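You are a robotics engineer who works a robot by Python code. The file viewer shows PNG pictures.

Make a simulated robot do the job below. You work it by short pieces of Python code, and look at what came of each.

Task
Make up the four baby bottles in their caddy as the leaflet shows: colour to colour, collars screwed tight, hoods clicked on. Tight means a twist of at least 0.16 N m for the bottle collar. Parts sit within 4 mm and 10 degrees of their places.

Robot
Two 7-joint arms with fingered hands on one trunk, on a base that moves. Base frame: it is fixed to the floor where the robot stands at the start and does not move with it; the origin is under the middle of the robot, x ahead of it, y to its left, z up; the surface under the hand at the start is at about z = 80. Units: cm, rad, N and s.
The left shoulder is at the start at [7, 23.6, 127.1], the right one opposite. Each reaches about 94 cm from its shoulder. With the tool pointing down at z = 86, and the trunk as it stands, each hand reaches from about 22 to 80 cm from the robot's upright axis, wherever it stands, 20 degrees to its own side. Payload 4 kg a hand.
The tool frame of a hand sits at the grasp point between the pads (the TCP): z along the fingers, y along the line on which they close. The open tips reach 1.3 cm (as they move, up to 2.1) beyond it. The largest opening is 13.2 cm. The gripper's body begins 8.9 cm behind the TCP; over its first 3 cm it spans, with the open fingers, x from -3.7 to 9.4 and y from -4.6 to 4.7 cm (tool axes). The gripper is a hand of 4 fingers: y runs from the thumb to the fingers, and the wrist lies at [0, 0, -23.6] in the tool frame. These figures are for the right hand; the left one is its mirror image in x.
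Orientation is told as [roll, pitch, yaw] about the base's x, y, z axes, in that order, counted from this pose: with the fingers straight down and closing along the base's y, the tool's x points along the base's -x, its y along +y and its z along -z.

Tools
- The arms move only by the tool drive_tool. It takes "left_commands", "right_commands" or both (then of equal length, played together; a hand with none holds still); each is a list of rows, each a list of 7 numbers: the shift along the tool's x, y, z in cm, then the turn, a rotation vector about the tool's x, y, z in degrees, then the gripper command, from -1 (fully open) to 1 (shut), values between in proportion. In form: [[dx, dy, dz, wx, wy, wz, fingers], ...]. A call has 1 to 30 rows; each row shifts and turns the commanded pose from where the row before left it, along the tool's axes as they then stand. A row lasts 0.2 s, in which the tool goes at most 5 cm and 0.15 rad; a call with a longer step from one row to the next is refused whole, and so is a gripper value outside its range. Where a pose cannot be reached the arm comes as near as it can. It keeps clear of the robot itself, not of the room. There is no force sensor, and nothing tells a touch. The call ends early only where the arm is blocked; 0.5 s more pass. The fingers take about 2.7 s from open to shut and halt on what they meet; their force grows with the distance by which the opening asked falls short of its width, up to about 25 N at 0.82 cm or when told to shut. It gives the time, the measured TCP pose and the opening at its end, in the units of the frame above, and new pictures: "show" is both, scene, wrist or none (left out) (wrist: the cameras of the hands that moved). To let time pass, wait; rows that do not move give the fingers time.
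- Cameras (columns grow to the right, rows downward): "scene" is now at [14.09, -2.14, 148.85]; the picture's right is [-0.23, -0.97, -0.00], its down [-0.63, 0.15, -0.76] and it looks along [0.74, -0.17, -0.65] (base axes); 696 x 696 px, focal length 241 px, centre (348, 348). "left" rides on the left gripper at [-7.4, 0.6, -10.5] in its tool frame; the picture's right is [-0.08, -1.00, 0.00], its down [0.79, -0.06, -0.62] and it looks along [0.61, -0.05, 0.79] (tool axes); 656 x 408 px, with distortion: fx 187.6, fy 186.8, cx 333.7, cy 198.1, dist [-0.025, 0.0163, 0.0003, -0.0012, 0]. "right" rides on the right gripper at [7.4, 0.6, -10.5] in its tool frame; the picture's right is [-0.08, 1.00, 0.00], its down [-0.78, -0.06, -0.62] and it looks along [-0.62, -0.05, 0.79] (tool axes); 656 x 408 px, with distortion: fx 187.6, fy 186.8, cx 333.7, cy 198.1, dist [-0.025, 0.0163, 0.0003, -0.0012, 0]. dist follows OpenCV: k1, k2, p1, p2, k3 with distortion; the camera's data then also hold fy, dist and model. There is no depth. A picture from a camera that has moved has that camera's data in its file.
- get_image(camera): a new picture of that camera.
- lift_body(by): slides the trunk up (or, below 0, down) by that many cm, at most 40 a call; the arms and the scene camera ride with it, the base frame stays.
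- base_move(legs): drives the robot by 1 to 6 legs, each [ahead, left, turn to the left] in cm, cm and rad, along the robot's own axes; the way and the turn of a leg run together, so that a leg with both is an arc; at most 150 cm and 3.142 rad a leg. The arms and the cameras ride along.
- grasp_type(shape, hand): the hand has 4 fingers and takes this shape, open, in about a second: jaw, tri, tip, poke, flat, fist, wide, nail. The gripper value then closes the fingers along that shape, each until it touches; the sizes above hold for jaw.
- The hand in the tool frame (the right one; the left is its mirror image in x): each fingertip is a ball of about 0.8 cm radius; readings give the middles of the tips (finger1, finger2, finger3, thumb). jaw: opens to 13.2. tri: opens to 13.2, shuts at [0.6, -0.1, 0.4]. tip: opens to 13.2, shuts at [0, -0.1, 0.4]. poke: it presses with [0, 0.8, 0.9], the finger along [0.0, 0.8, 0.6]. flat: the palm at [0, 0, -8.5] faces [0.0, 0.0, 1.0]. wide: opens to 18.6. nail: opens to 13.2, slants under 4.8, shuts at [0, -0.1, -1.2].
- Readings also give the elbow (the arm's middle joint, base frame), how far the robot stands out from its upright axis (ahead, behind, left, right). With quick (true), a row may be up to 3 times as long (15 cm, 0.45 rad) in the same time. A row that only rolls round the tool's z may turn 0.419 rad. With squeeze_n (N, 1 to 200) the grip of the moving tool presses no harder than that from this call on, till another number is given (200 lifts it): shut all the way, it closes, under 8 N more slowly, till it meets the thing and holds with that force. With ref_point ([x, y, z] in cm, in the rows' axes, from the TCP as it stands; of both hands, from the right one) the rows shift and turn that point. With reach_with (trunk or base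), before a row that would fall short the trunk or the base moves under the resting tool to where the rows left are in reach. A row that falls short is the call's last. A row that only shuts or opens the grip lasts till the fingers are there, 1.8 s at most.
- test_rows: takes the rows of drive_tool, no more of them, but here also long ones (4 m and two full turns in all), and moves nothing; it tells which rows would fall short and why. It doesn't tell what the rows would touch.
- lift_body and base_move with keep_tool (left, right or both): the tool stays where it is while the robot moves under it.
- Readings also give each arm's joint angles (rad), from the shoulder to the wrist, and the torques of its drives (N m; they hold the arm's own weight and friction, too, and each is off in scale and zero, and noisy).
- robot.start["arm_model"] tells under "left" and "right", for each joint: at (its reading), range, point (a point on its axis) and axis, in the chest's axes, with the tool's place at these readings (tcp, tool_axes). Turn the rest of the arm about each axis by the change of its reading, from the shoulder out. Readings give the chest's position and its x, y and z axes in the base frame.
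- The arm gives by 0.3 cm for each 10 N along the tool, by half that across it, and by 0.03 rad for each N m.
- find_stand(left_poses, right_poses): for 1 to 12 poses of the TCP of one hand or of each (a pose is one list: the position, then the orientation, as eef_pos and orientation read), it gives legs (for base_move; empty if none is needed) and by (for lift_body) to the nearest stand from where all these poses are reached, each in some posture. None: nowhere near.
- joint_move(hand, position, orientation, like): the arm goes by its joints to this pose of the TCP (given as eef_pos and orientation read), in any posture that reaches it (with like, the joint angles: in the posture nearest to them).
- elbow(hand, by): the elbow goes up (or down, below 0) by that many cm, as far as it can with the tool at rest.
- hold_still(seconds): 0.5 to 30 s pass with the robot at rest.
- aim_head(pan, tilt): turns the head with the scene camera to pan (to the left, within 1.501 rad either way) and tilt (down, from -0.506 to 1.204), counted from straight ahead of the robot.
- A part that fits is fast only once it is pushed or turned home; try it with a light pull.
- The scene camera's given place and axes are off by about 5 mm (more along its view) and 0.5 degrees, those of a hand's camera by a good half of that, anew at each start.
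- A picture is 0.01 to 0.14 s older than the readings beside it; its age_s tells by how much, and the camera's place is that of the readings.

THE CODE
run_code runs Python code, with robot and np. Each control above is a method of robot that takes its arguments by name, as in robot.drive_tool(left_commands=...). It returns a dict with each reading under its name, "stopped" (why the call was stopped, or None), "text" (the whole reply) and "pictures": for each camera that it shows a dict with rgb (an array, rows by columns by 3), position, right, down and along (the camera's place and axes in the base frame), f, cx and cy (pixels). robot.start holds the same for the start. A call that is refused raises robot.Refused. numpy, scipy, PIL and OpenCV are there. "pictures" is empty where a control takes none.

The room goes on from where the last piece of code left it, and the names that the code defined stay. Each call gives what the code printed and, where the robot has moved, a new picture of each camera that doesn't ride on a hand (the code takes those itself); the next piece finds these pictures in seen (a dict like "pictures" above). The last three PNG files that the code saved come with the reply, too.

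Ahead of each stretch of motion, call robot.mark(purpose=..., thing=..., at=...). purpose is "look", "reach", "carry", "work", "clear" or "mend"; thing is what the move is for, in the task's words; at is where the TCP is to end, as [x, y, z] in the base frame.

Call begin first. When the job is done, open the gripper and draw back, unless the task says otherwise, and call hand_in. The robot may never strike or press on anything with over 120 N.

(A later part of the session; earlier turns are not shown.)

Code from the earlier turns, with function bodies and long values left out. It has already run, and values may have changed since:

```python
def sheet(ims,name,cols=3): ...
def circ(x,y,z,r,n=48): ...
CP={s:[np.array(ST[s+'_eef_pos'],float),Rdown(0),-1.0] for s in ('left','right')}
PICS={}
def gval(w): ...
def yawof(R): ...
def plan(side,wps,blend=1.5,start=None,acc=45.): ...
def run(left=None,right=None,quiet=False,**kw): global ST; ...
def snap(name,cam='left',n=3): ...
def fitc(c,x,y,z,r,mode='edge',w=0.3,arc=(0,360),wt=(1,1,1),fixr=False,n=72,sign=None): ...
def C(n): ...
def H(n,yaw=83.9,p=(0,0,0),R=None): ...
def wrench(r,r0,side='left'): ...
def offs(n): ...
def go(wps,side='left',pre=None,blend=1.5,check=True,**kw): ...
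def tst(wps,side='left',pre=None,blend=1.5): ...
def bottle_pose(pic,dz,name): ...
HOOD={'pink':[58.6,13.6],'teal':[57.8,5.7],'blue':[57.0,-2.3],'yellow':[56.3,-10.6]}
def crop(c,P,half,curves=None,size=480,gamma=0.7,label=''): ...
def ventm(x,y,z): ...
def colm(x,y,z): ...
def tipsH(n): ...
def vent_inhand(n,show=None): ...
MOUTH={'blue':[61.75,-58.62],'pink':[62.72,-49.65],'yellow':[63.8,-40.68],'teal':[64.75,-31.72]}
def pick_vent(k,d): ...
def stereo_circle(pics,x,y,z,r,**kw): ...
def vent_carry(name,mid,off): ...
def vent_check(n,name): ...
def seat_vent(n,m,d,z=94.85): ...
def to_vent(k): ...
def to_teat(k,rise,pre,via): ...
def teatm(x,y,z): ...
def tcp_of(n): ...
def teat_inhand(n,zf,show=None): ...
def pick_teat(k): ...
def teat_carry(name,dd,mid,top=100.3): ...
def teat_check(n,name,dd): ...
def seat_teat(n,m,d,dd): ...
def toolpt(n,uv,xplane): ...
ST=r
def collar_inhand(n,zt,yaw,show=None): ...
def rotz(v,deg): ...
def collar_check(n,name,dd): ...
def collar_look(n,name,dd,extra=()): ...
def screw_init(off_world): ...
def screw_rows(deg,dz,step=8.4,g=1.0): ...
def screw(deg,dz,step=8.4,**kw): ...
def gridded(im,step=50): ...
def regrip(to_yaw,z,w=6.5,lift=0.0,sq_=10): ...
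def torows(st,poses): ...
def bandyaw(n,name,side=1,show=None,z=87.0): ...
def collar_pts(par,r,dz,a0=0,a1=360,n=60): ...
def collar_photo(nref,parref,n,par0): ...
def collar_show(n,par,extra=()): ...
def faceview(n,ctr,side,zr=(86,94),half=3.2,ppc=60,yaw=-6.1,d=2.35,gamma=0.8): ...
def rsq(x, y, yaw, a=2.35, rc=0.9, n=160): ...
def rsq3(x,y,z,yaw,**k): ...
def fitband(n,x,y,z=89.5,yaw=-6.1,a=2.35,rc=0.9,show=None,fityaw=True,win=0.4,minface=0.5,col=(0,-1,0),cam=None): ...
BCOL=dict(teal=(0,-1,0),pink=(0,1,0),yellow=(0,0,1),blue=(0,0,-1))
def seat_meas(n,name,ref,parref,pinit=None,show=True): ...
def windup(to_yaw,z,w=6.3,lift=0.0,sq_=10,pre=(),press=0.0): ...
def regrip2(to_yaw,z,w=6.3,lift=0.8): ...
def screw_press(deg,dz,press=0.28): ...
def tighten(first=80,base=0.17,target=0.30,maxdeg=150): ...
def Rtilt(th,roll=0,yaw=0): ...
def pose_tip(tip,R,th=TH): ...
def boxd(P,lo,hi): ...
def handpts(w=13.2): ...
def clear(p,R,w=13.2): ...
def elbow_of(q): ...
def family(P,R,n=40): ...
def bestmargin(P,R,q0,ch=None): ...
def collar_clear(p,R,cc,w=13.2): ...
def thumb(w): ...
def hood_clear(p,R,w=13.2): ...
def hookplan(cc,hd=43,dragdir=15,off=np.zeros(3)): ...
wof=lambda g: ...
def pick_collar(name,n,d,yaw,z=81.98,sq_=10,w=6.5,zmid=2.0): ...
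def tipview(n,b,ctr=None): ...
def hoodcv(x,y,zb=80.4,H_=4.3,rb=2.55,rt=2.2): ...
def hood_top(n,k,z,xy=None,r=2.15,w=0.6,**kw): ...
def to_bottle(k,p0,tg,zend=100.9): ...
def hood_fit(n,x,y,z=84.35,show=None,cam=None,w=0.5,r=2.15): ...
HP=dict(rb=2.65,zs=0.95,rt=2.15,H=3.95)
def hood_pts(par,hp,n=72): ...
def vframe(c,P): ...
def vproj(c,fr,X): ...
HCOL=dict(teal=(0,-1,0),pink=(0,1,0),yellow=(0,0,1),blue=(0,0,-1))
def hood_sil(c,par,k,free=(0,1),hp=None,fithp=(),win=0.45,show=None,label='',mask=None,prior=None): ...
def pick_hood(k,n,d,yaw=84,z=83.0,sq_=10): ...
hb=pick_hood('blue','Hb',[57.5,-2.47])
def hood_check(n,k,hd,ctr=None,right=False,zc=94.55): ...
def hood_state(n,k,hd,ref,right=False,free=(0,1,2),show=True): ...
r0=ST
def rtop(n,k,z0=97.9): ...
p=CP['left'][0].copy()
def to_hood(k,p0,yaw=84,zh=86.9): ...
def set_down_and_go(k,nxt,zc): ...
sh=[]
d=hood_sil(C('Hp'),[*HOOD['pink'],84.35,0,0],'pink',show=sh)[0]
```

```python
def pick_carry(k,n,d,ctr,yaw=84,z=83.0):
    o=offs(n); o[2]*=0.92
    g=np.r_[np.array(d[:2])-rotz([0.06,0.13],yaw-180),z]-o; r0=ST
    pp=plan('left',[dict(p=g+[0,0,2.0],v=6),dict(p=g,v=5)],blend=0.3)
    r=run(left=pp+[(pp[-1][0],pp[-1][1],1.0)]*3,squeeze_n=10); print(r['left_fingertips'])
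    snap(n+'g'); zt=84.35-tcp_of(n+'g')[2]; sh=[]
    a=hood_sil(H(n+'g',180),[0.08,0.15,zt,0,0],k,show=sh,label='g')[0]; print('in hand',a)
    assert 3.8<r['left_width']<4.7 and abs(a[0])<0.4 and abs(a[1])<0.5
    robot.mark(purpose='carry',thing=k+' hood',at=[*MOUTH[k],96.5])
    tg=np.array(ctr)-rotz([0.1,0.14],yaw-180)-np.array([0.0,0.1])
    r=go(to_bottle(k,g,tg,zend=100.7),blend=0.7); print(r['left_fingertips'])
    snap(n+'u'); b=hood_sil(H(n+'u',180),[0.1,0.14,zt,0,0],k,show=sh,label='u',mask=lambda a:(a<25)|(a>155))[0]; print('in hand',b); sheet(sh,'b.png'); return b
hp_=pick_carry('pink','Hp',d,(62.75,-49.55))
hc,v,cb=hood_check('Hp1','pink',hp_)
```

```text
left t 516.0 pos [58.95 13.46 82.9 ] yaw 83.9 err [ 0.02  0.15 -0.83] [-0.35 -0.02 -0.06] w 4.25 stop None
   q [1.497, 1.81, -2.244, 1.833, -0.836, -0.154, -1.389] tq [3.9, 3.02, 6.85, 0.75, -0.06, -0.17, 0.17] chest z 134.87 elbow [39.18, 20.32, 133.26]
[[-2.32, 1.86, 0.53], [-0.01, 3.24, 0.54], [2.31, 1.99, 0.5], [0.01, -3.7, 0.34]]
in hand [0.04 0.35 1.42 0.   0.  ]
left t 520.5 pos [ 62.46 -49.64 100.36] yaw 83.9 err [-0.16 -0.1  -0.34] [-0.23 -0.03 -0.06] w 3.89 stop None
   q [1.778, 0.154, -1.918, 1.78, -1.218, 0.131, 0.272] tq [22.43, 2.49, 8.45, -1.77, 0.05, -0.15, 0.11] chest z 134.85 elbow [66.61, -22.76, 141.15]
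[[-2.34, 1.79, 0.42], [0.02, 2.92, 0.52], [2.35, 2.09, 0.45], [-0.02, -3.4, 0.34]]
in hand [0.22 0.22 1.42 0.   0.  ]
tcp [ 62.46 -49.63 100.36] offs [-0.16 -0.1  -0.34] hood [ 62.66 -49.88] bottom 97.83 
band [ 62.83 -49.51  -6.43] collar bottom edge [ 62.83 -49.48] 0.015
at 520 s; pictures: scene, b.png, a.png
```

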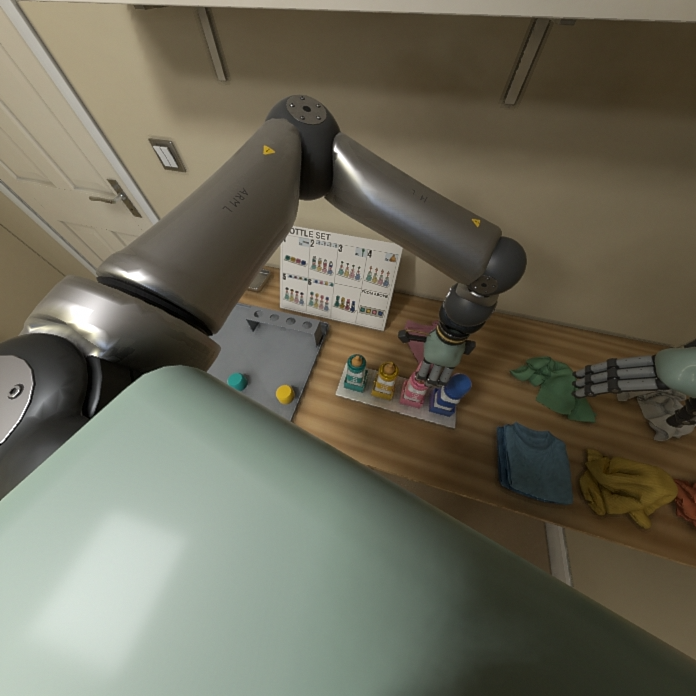

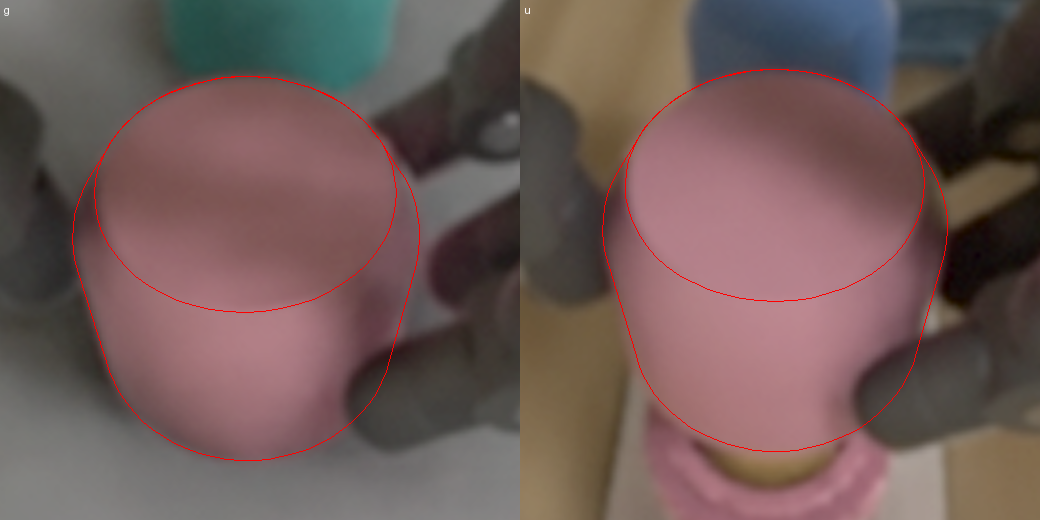

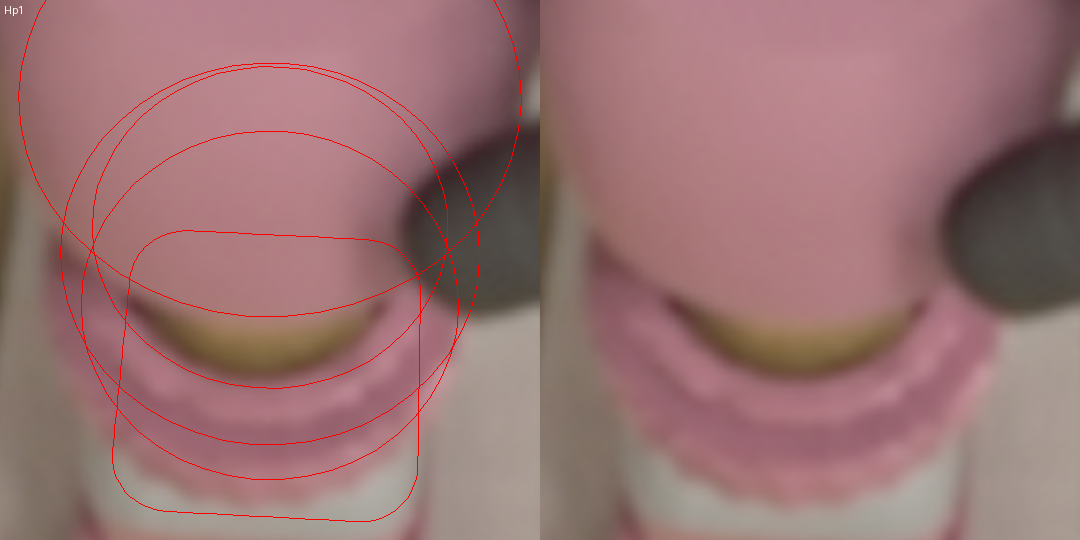

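```python
hp_=np.array([0.17,0.2,1.42,0,0])
p=CP['left'][0].copy(); tg=p[:2]+[0.16,0.24]
r=go([dict(p=[tg[0],tg[1],99.6],v=4),dict(p=[tg[0],tg[1],97.8],v=5)],blend=0.2); r0=r
hc,v,cb=hood_check('Hp2','pink',hp_,right=True)
```

```text
left t 522.4 pos [ 62.82 -49.1   97.32] yaw 83.9 err [ 0.04  0.2  -0.48] [-0.35 -0.02 -0.06] w 3.92 stop None
   q [1.724, 0.155, -1.955, 1.758, -1.185, 0.079, 0.246] tq [22.62, 2.6, 8.42, -0.44, -0.27, -0.09, 0.14] chest z 134.85 elbow [66.77, -22.69, 139.13]
tcp [ 62.76 -49.12  97.34] offs [-0.03  0.18 -0.46] hood [ 62.94 -49.31] bottom 94.81 
band [ 62.82 -49.39  -6.57] collar bottom edge [ 62.84 -49.29] 0.022
at 522 s; pictures: scene, a.png
```

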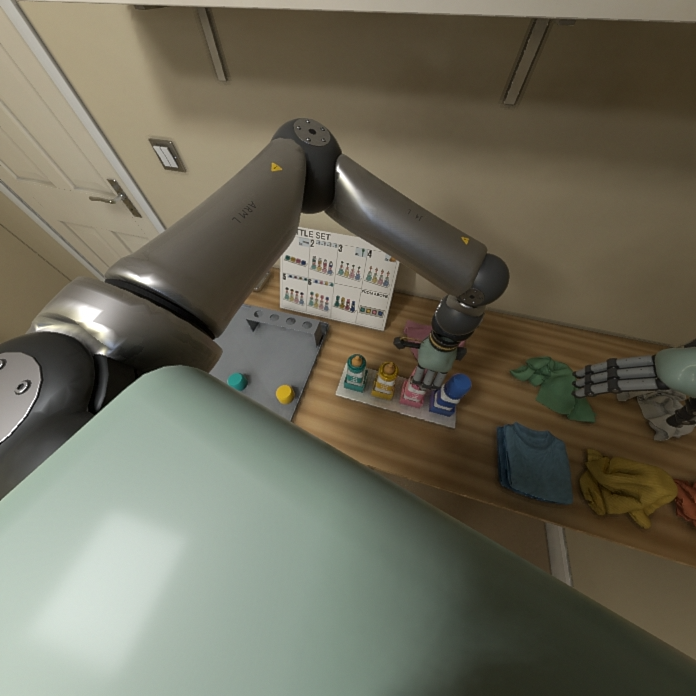

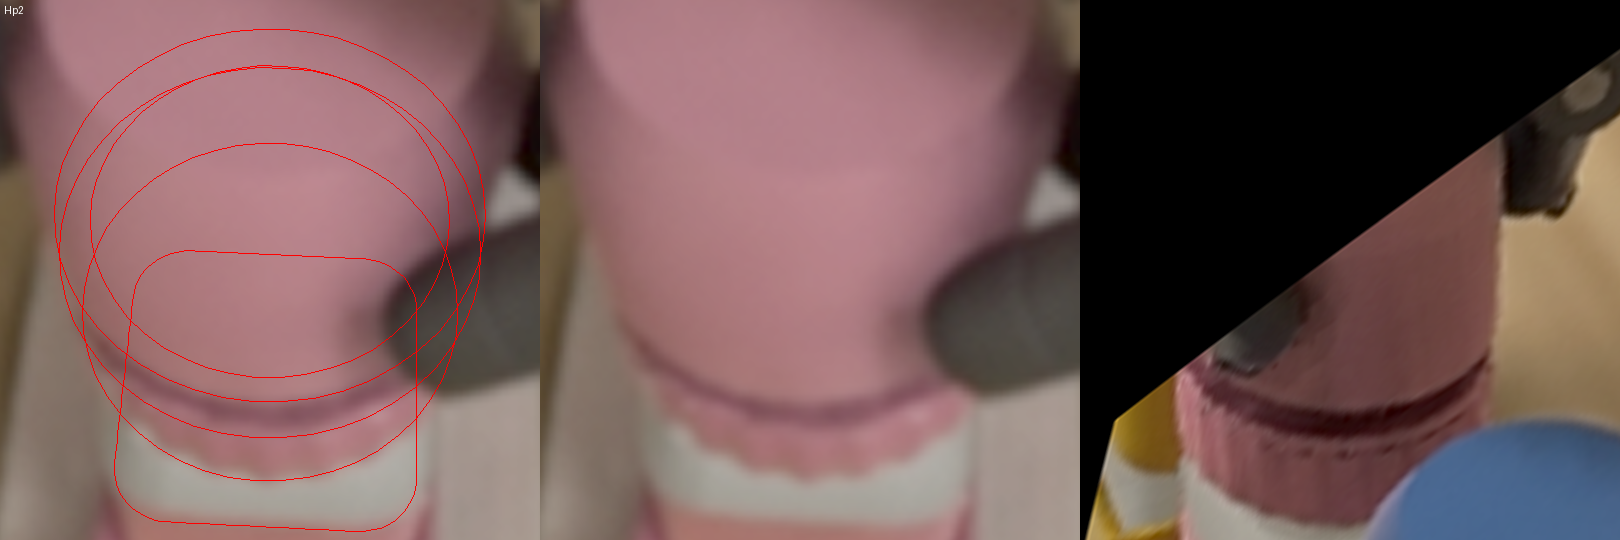

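```python
def press_pull(k,hd,n,shift,r0,right=False):
    p=CP['left'][0].copy(); tg=p[:2]+shift; oz=offs(n)[2]; zc=97.94-hd[2]-oz
    robot.mark(purpose='work',thing=k+' hood',at=[tg[0],tg[1],97.94-hd[2]])
    r=go([dict(p=[tg[0],tg[1],p[2]-0.12],v=1.5),dict(p=[tg[0],tg[1],zc+0.03],v=1.8)],blend=0)
    par=hood_state(n+'a',k,hd,r0); F=wrench(r,r0)[2]; top=tcp_of(n+'a')[2]+par[2]
    if F<-9 or top>98.25: print('not seated: stop'); return None
    r=go([dict(p=[tg[0],tg[1],zc-1.0],v=1.8)],blend=0,squeeze_n=22); hood_state(n+'b',k,hd,r0)
    r=go([dict(p=[tg[0],tg[1],zc+0.7],v=3.5)],blend=0); hood_state(n+'c',k,hd,r0)
    sheet([crop(H(n+s,180),[0,0,-2.5],4.5,size=520,gamma=0.6,label=n+s) for s in 'abc'],'a.png')
    return zc
zc=press_pull('pink',hp_,'Hp2',np.array([-0.08,-0.03]),r0)
snap('R44','right'); sheet([crop(C(n),[62.8,-49.5,92],6.0,size=560,gamma=0.55,label=n) for n in ('Hp2r','R44')],'b.png')
```

```text
left t 523.4 pos [ 62.79 -49.4   96.94] yaw 84.1 err [ 0.09 -0.07 -0.07] [-0.38  0.21  0.05] w 4.0 stop None
   q [1.714, 0.152, -1.958, 1.749, -1.178, 0.075, 0.241] tq [17.77, 2.01, 5.29, -0.64, -0.21, -0.19, 0.13] chest z 134.87 elbow [67.03, -22.86, 138.71]
tcp [ 62.73 -49.38  96.97] cmd z 97.01 in hand [0.12 0.29 1.76 0.   0.  ] 0.041 top 98.74 F [  0.98  -1.42 -12.12] [[-2.39, 1.67, 0.4], [-0.04, 2.85, 0.42], [2.26, 1.94, 0.42], [-0.11, -3.49, 0.38]]
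not seated: stop
at 523 s; pictures: scene, a.png, b.png
```

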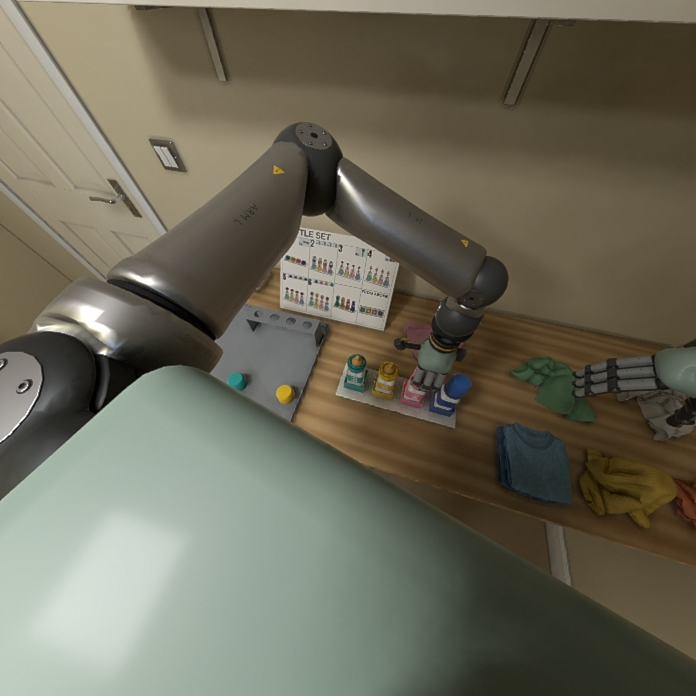

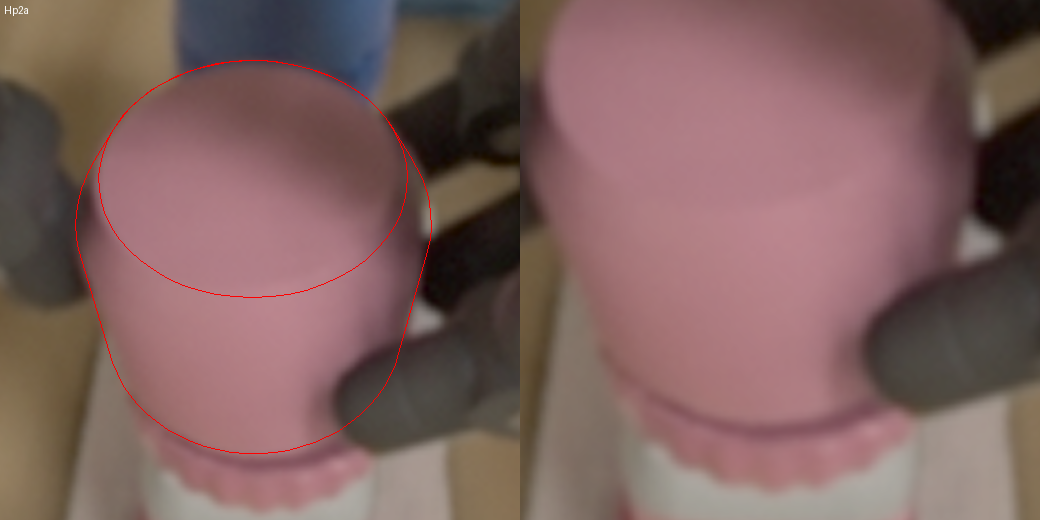

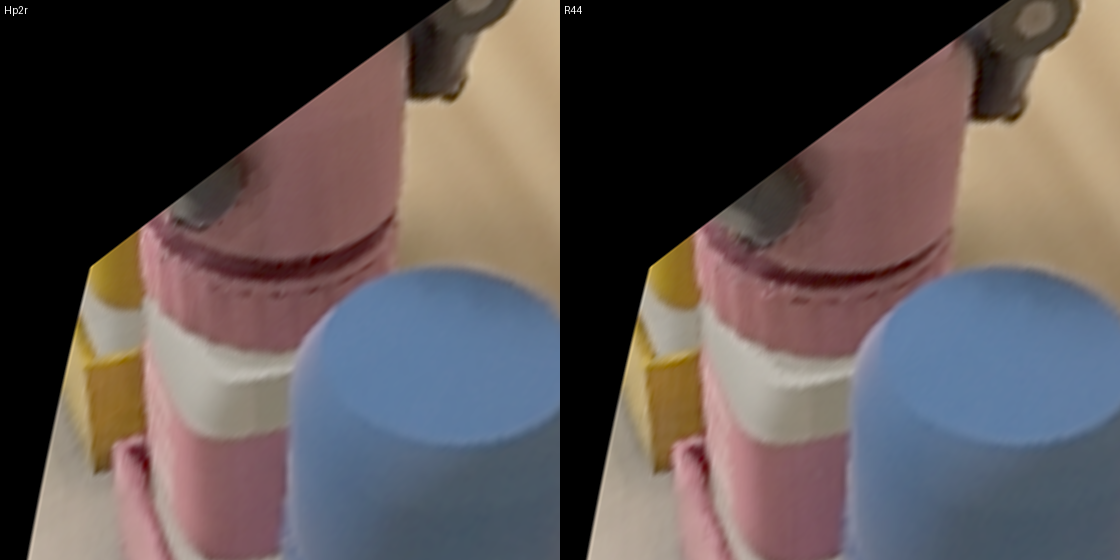

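```python
hc,v,cb=hood_check('Hp3','pink',np.array([0.12,0.29,1.6,0,0]))
sh=[]
for n in ('Hp2','Hp3'):
    c_=C(n); t=tcp_of(n)
    for z in (94.55,94.8):
        b,e=fitc(c_,62.85,-49.4,z,2.55,arc=(84-50,84+35),fixr=True,w=0.4,n=40,sign=(-1,0,0)); print(n,'hood bottom edge',b,'%.3f'%e)
    print(hood_sil(H(n,180),[0.17,0.2,1.5,0,0],'pink',free=(0,1,2,3,4),hp=dict(HP,rb=2.55),show=sh,label=n,mask=lambda a:(a<25)|(a>155),prior=[.05,.05,0.02,0.002,0.002]))
sheet(sh,'b.png')
```

```text
tcp [ 62.73 -49.38  96.97] offs [ 0.03 -0.05 -0.04] hood [ 63.01 -49.53] bottom 94.62 
band [ 62.78 -49.58  -6.6 ] collar bottom edge [ 62.75 -49.48] 0.021
Hp2 hood bottom edge [ 62.97 -49.35  94.55   2.55] 0.001
Hp2 hood bottom edge [ 62.96 -49.25  94.8    2.55] 0.002
(array([-0.24,  0.4 ,  1.6 , -7.02, -9.6 ]), {'rb': 2.55, 'zs': 0.9, 'rt': 2.13, 'H': 3.95}, np.float64(0.022753395634397933))
Hp3 hood bottom edge [ 62.88 -49.52  94.55   2.55] 0.009
Hp3 hood bottom edge [ 62.87 -49.43  94.8    2.55] 0.012
(array([  0.07,   0.59,   1.76, -10.18,  -0.36]), {'rb': 2.55, 'zs': 0.9, 'rt': 2.13, 'H': 3.95}, np.float64(0.023509920863287403))
at 523 s; pictures: a.png, b.png
```

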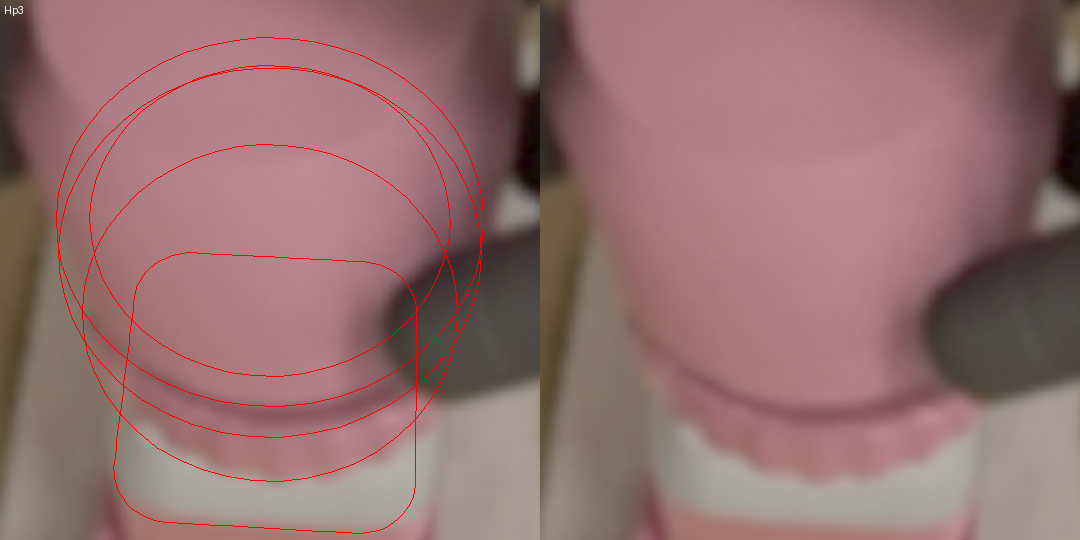

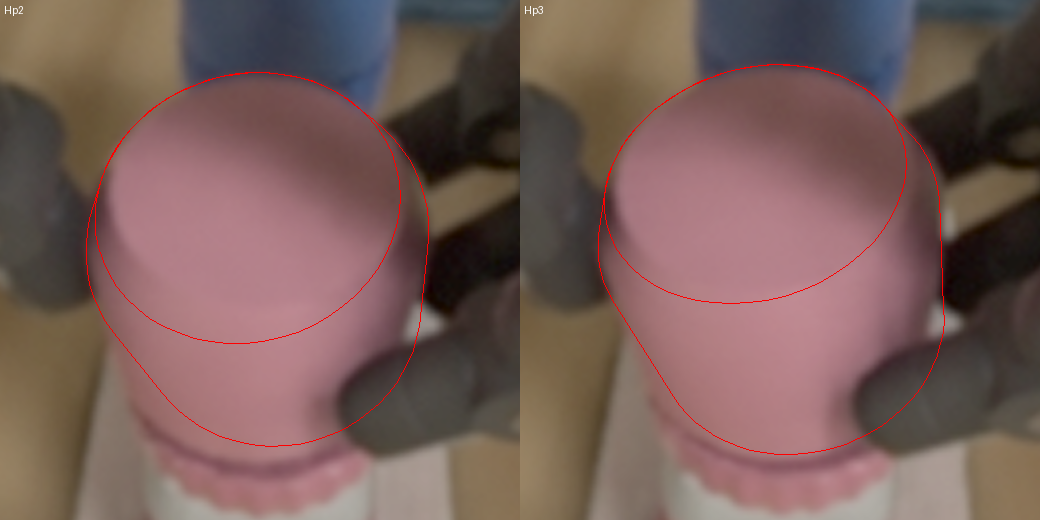

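```python
p=CP['left'][0].copy(); tg=p[:2]+[-0.18,0.03]
r=go([dict(p=[tg[0],tg[1],97.15],v=1.0),dict(p=[tg[0],tg[1],96.3],v=1.5)],blend=0,squeeze_n=22)
par=hood_state('Hp4','pink',np.array([0.15,0.25,1.65,0,0]),r0)
snap('R45','right'); sheet([crop(C(n),[62.8,-49.5,92],6.0,size=560,gamma=0.55,label=n) for n in ('R44','R45')],'b.png')
```

```text
left t 524.6 pos [ 62.51 -49.35  96.75] yaw 84.1 err [-0.01 -0.05  0.45] [-0.52  0.52  0.11] w 4.01 stop None
   q [1.709, 0.154, -1.958, 1.744, -1.175, 0.073, 0.237] tq [13.89, 0.81, 2.6, -0.42, -0.25, -0.37, 0.07] chest z 134.97 elbow [66.77, -22.75, 138.45]
tcp [ 62.43 -49.31  96.74] cmd z 96.30 in hand [0.09 0.3  1.91 0.   0.  ] 0.036 top 98.65 F [  0.79  -2.69 -22.19] [[-2.27, 1.57, 0.4], [0.01, 2.87, 0.39], [2.26, 1.9, 0.32], [0.0, -3.39, 0.29]]
at 525 s; pictures: scene, a.png, b.png
```

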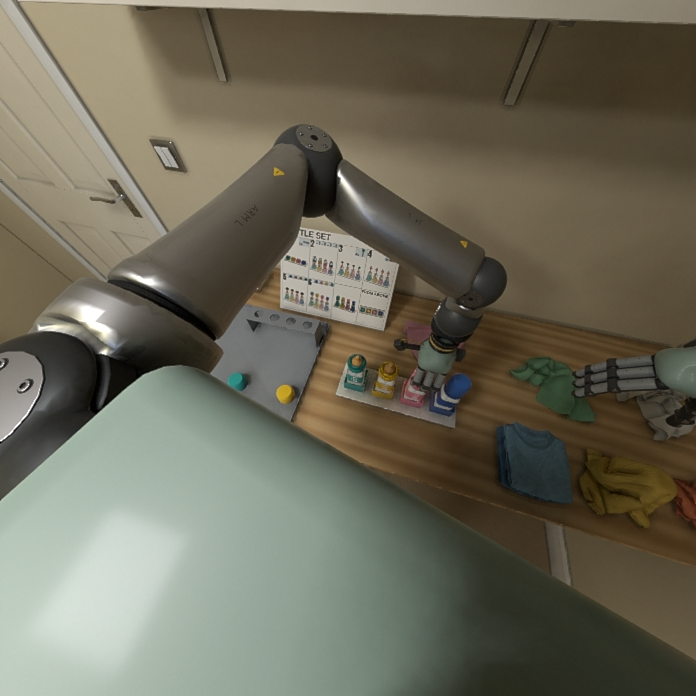

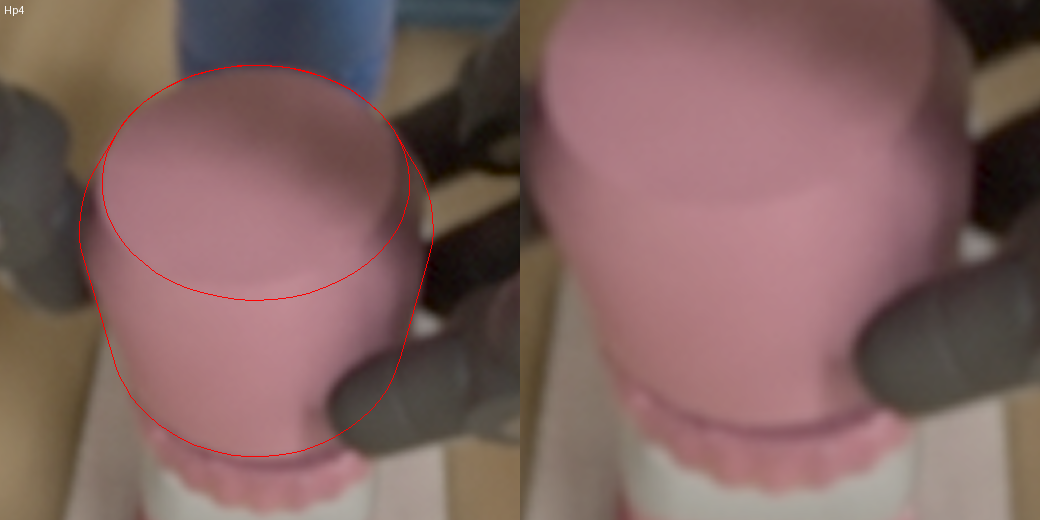

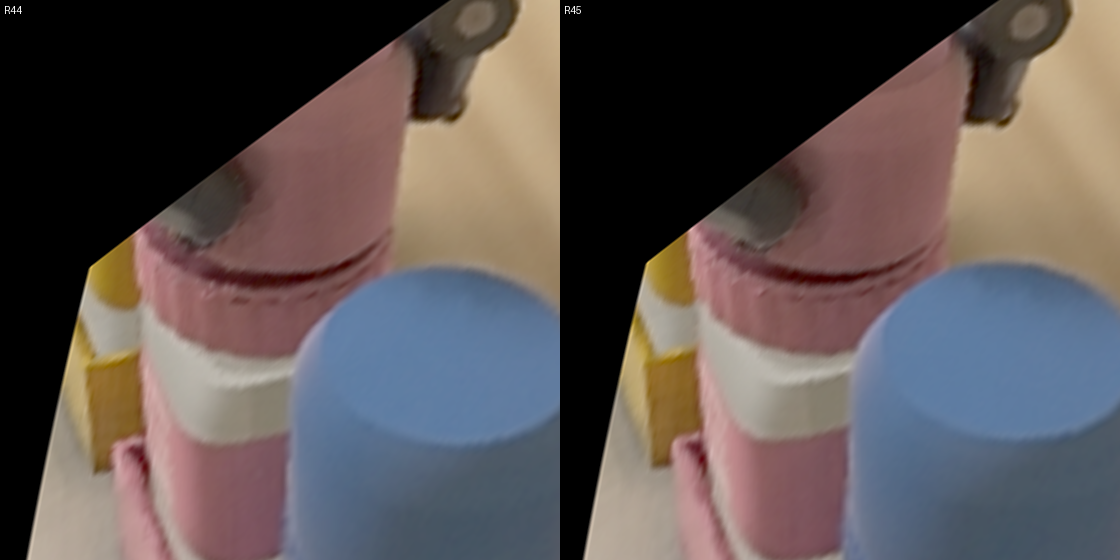

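```python
def rim_meas(n,k,zb,ctr=None,snapit=True):
    if snapit: snap(n)
    c_=C(n); t=tcp_of(n); yw=yawof(PICS[n]['tR']); ctr=MOUTH[k] if ctr is None else ctr
    v,e=fitband(n,*ctr,z=89.05,col=BCOL[k])
    cb,e2=fitc(c_,*v[:2],92.12,2.6,arc=(yw-45,yw+45),fixr=True,w=0.4,n=40,sign=tuple(np.array([1,0,0])-np.array(HCOL[k])))
    b,e3=fitc(c_,*v[:2],zb,2.55,arc=(yw-52,yw+35),fixr=True,w=0.45,n=50,sign=(-1,0,0))
    print(n,'tcp',t,'band',v[:2],'collar',cb[:2],'hood bottom',b[:2],'%.3f'%e3,'-> hood-collar',b[:2]-(v[:2]+cb[:2])/2)
    return crop(c_,[v[0],v[1],93.5],3.4,[circ(*b),circ(*cb),rsq3(v[0],v[1],89.05,v[2])],size=560,gamma=0.6,label=n),b,v,cb
robot.mark(purpose='mend',thing='pink hood',at=[62.5,-49.3,97.1])
p=CP['left'][0].copy()
r=go([dict(p=[p[0],p[1],97.6],v=3)],blend=0); r0=r
par=hood_state('Hp5','pink',np.array([0.15,0.25,1.65,0,0]),r0); t=tcp_of('Hp5')
im,b,v,cb=rim_meas('Hp5','pink',t[2]+par[2]-3.95,snapit=False)
im2=rim_meas('Hp2','pink',94.81,snapit=False)[0]
snap('R46','right'); sheet([im,im2,crop(C('R46'),[62.8,-49.5,94],4.0,size=560,gamma=0.55)],'b.png')
```

```text
left t 525.6 pos [ 62.48 -49.33  96.89] yaw 84.1 err [-0.04 -0.03 -0.71] [-0.22  0.14  0.05] w 4.0 stop None
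   q [1.716, 0.154, -1.953, 1.759, -1.187, 0.072, 0.25] tq [22.71, 2.21, 8.59, -0.46, -0.12, -0.19, 0.19] chest z 134.89 elbow [66.73, -22.58, 138.58]
tcp [ 62.5  -49.27  96.99] cmd z 97.60 in hand [0.18 0.26 1.71 0.   0.  ] 0.051 top 98.70 F [0. 0. 0.] [[-2.27, 1.57, 0.4], [0.01, 2.93, 0.46], [2.28, 1.98, 0.35], [0.0, -3.39, 0.29]]
Hp5 tcp [ 62.5  -49.27  96.99] band [ 62.7  -49.54] collar [ 62.69 -49.42] hood bottom [ 62.69 -49.34] 0.001 -> hood-collar [-0.01  0.15]
Hp2 tcp [ 62.76 -49.12  97.34] band [ 62.82 -49.39] collar [ 62.84 -49.29] hood bottom [ 62.96 -49.25] 0.002 -> hood-collar [0.13 0.09]
at 526 s; pictures: scene, a.png, b.png
```

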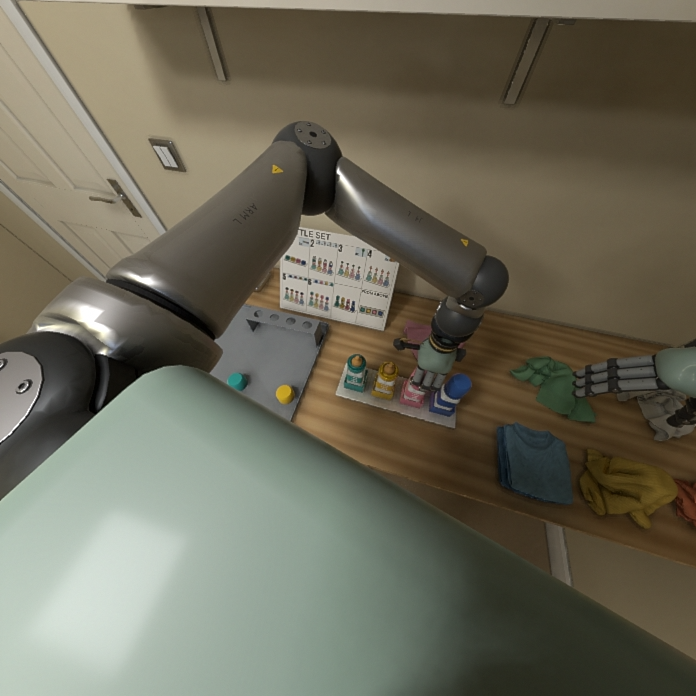

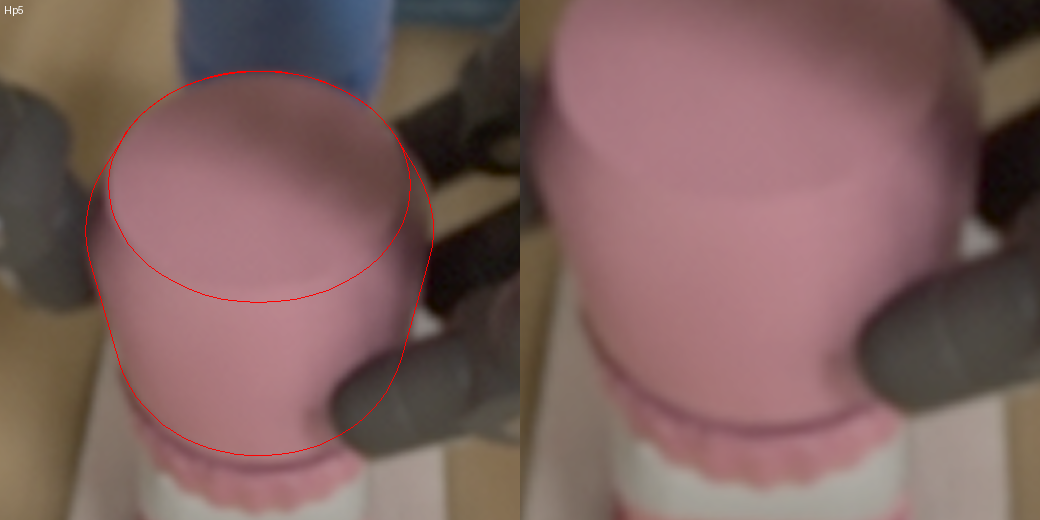

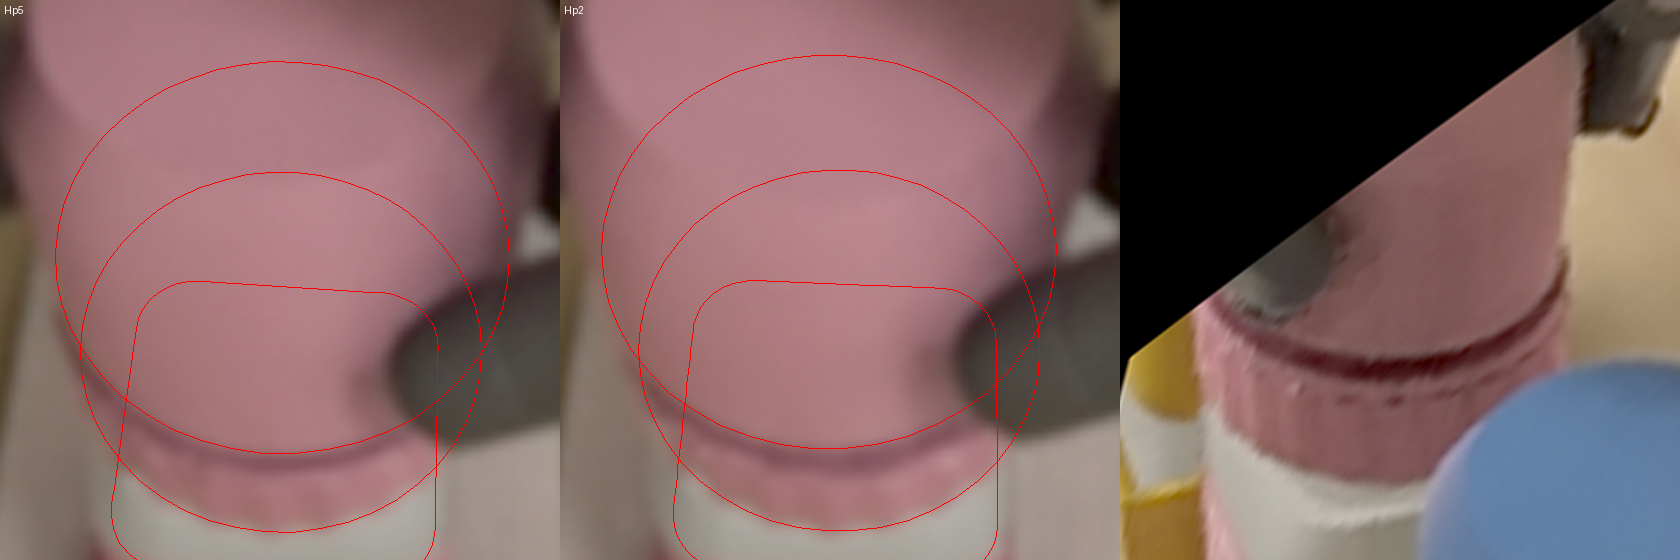

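```python
robot.mark(purpose='work',thing='pink hood',at=[62.5,-49.3,96.2])
p=CP['left'][0].copy()
r=go([dict(p=[p[0],p[1],96.65],v=1.5)],blend=0)
par=hood_state('Hp6','pink',np.array([0.15,0.25,1.65,0,0]),r0); t=tcp_of('Hp6')
im,b,v,cb=rim_meas('Hp6','pink',t[2]+par[2]-3.95,snapit=False)
snap('R47','right'); sheet([im,crop(C('R47'),[62.8,-49.5,94],4.0,size=560,gamma=0.55)],'b.png')
```

```text
left t 526.7 pos [ 62.65 -49.32  96.3 ] yaw 84.1 err [ 0.13 -0.02 -0.35] [-0.56 -0.4   0.05] w 3.98 stop None
   q [1.705, 0.15, -1.96, 1.754, -1.178, 0.051, 0.25] tq [18.46, 0.89, 6.61, 0.66, 0.19, 0.47, 0.21] chest z 134.92 elbow [66.91, -22.95, 138.45]
tcp [ 62.61 -49.33  96.38] cmd z 96.65 in hand [0.22 0.22 1.72 0.   0.  ] 0.037 top 98.10 F [-2.53 -0.52 -8.24] [[-2.25, 1.71, 0.39], [0.09, 2.96, 0.53], [2.28, 1.98, 0.35], [0.04, -3.37, 0.28]]
Hp6 tcp [ 62.61 -49.33  96.38] band [ 62.75 -49.59] collar [ 62.78 -49.5 ] hood bottom [ 62.74 -49.49] 0.021 -> hood-collar [-0.02  0.05]
at 527 s; pictures: scene, a.png, b.png
```

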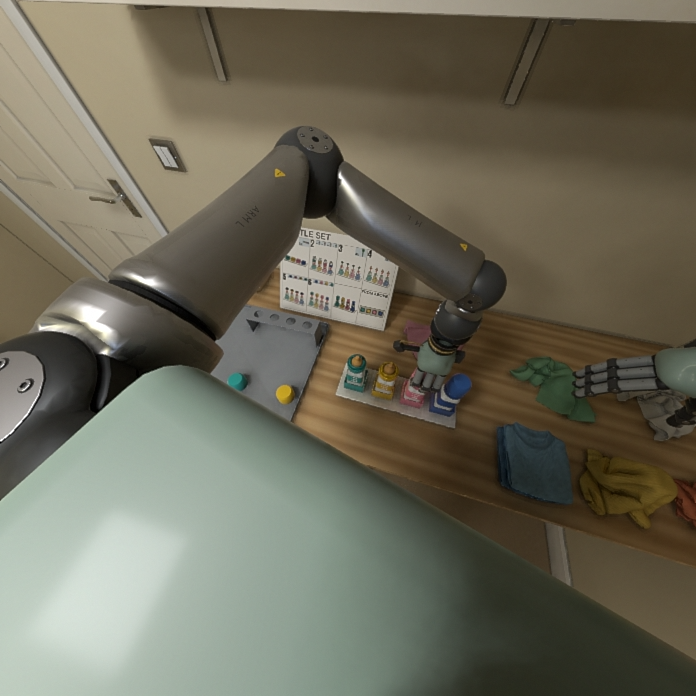

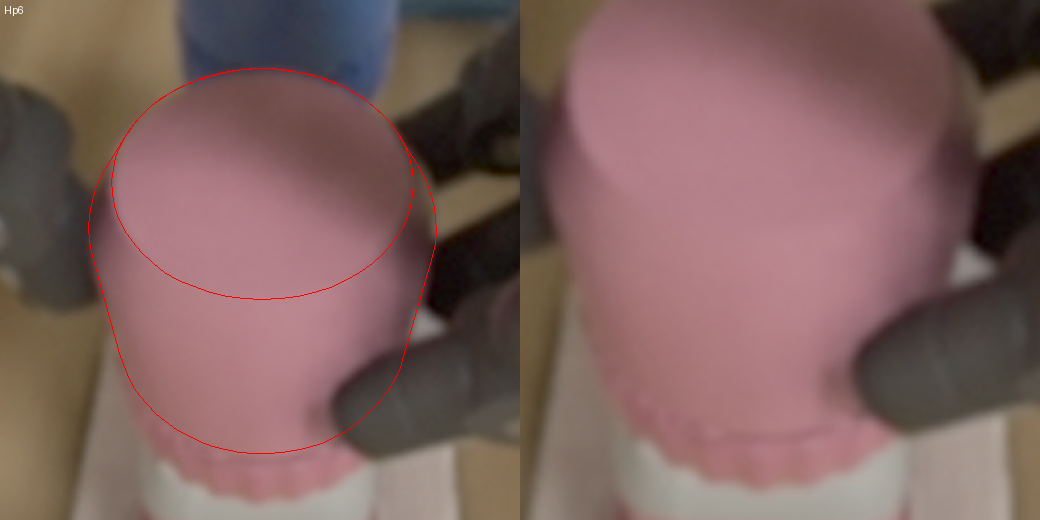

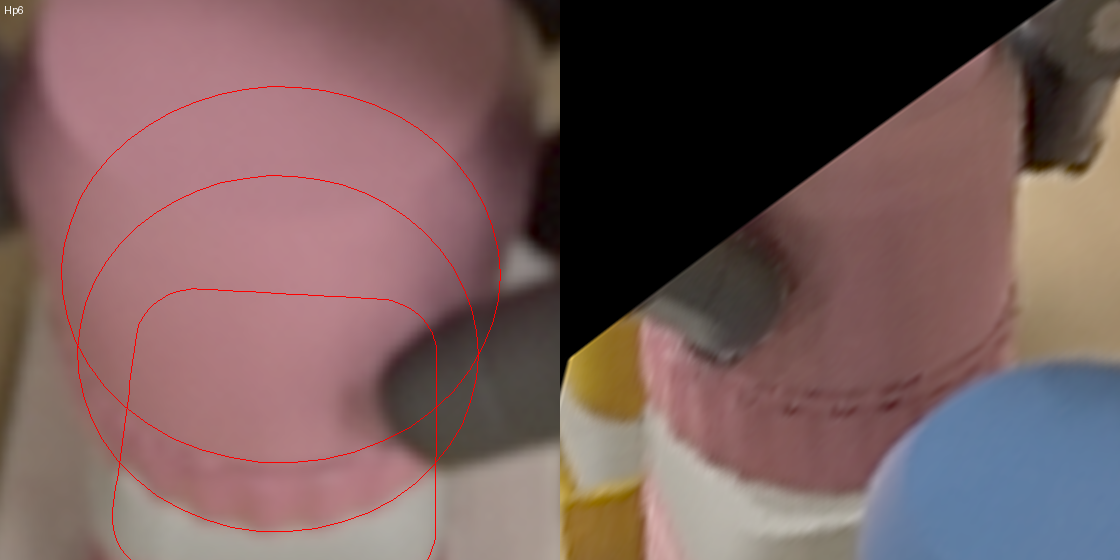

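```python
p=CP['left'][0].copy(); hd=np.array([0.2,0.22,1.7,0,0])
r=go([dict(p=[p[0]+0.05,p[1],95.9],v=1.8)],blend=0); hood_state('Hp7','pink',hd,r0); snap('R48','right')
r=go([dict(p=[p[0]+0.05,p[1],97.55],v=3.5)],blend=0); hood_state('Hp8','pink',hd,r0); snap('R49','right')
sheet([crop(H(n,180),[0,0,-2.5],4.5,size=520,gamma=0.6,label=n) for n in ('Hp6','Hp7','Hp8')]+[crop(C(n),[62.8,-49.5,93],4.5,size=520,gamma=0.55,label=n) for n in ('R47','R48','R49')],'a.png')
```

```text
left t 527.6 pos [ 62.58 -49.34  96.25] yaw 84.1 err [ 0.01 -0.04  0.35] [-0.7  -0.62  0.06] w 4.0 stop None
   q [1.7, 0.15, -1.962, 1.751, -1.175, 0.045, 0.244] tq [12.44, 0.27, 2.82, 0.06, 0.14, 0.43, 0.15] chest z 134.79 elbow [66.88, -22.96, 138.27]
tcp [ 62.56 -49.37  96.27] cmd z 95.90 in hand [0.18 0.23 1.85 0.   0.  ] 0.046 top 98.12 F [ -0.63  -2.51 -22.91] [[-2.28, 1.65, 0.37], [0.06, 2.89, 0.5], [2.28, 1.98, 0.35], [0.04, -3.37, 0.28]]
left t 528.6 pos [ 62.51 -49.17  97.03] yaw 84.1 err [-0.06  0.13 -0.52] [-0.38 -0.31  0.05] w 3.91 stop None
   q [1.733, 0.152, -1.965, 1.772, -1.169, 0.073, 0.264] tq [21.57, 1.99, 8.24, -0.37, -0.16, 0.34, 0.13] chest z 134.61 elbow [67.0, -22.67, 139.35]
tcp [ 62.48 -49.24  97.04] cmd z 97.55 in hand [0.19 0.17 1.68 0.   0.  ] 0.039 top 98.72 F [-0.11 -0.04 -1.07] [[-2.38, 1.72, 0.45], [-0.01, 2.96, 0.57], [2.26, 2.09, 0.43], [0.04, -3.37, 0.28]]
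at 529 s; pictures: scene, a.png
```

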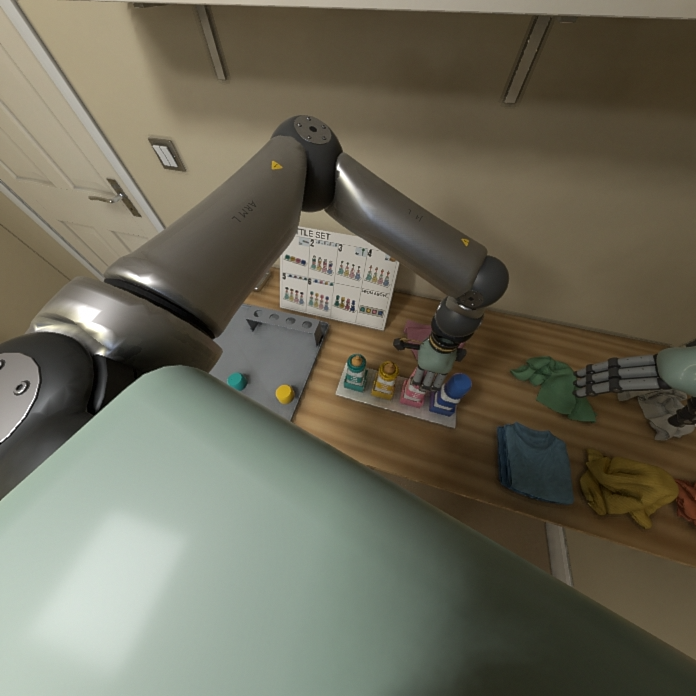

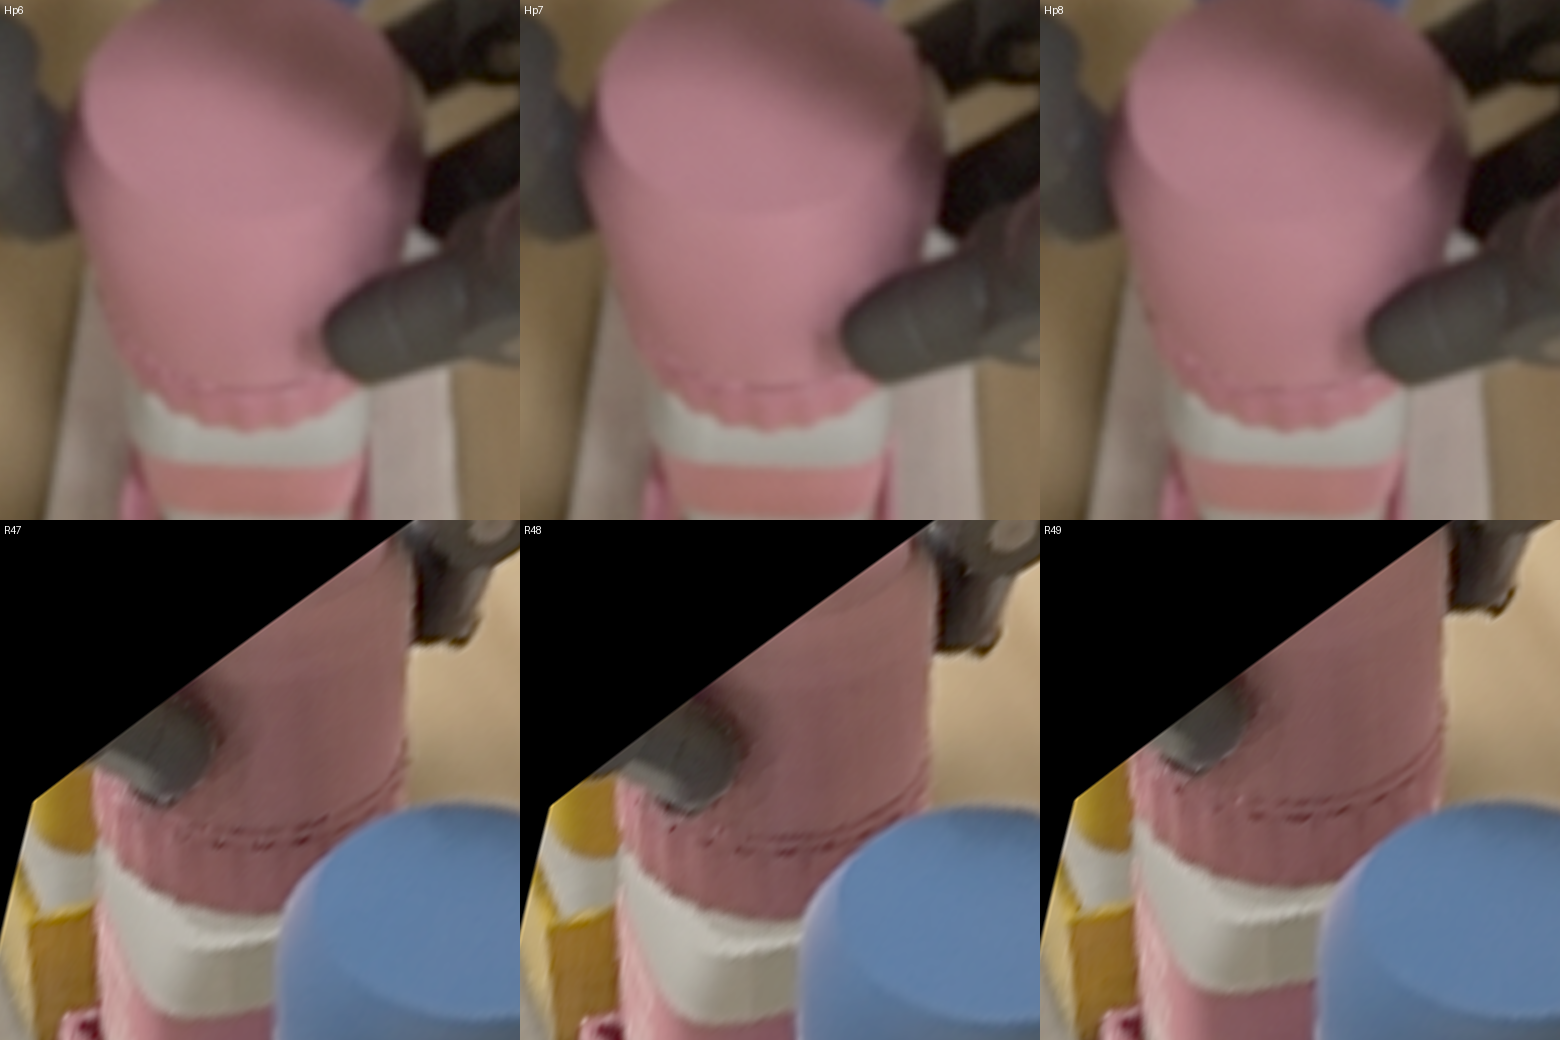

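```python
r=set_down_and_go('pink','yellow',96.8)
snap('Hy'); sh=[]; d=hood_sil(C('Hy'),[*HOOD['yellow'],84.35,0,0],'yellow',show=sh)[0]; print(d,offs('Hy'))
snap('R50','right'); sh.append(crop(C('R50'),[62.2,-54,91],9.0,size=520,gamma=0.6)); snap('S27','scene'); sh.append(crop(C('S27'),[63,-45,89],17,size=520,gamma=0.7)); sheet(sh,'a.png')
```

```text
[62.53, -49.12, 96.22] 6.7
left t 534.8 pos [ 56.57 -10.76  86.25] yaw 83.9 err [-0.03  0.04 -0.65] [-0.29 -0.03 -0.06] w 6.68 stop None
   q [1.468, 1.342, -2.194, 2.309, -1.0, -0.48, -0.515] tq [10.04, 1.73, 6.04, 3.41, -0.13, -0.21, 0.23] chest z 134.57 elbow [53.96, 14.22, 131.82]
[ 56.81 -10.88  84.35   0.     0.  ] [-0.09  0.06 -0.67]
at 535 s; pictures: scene, a.png
```

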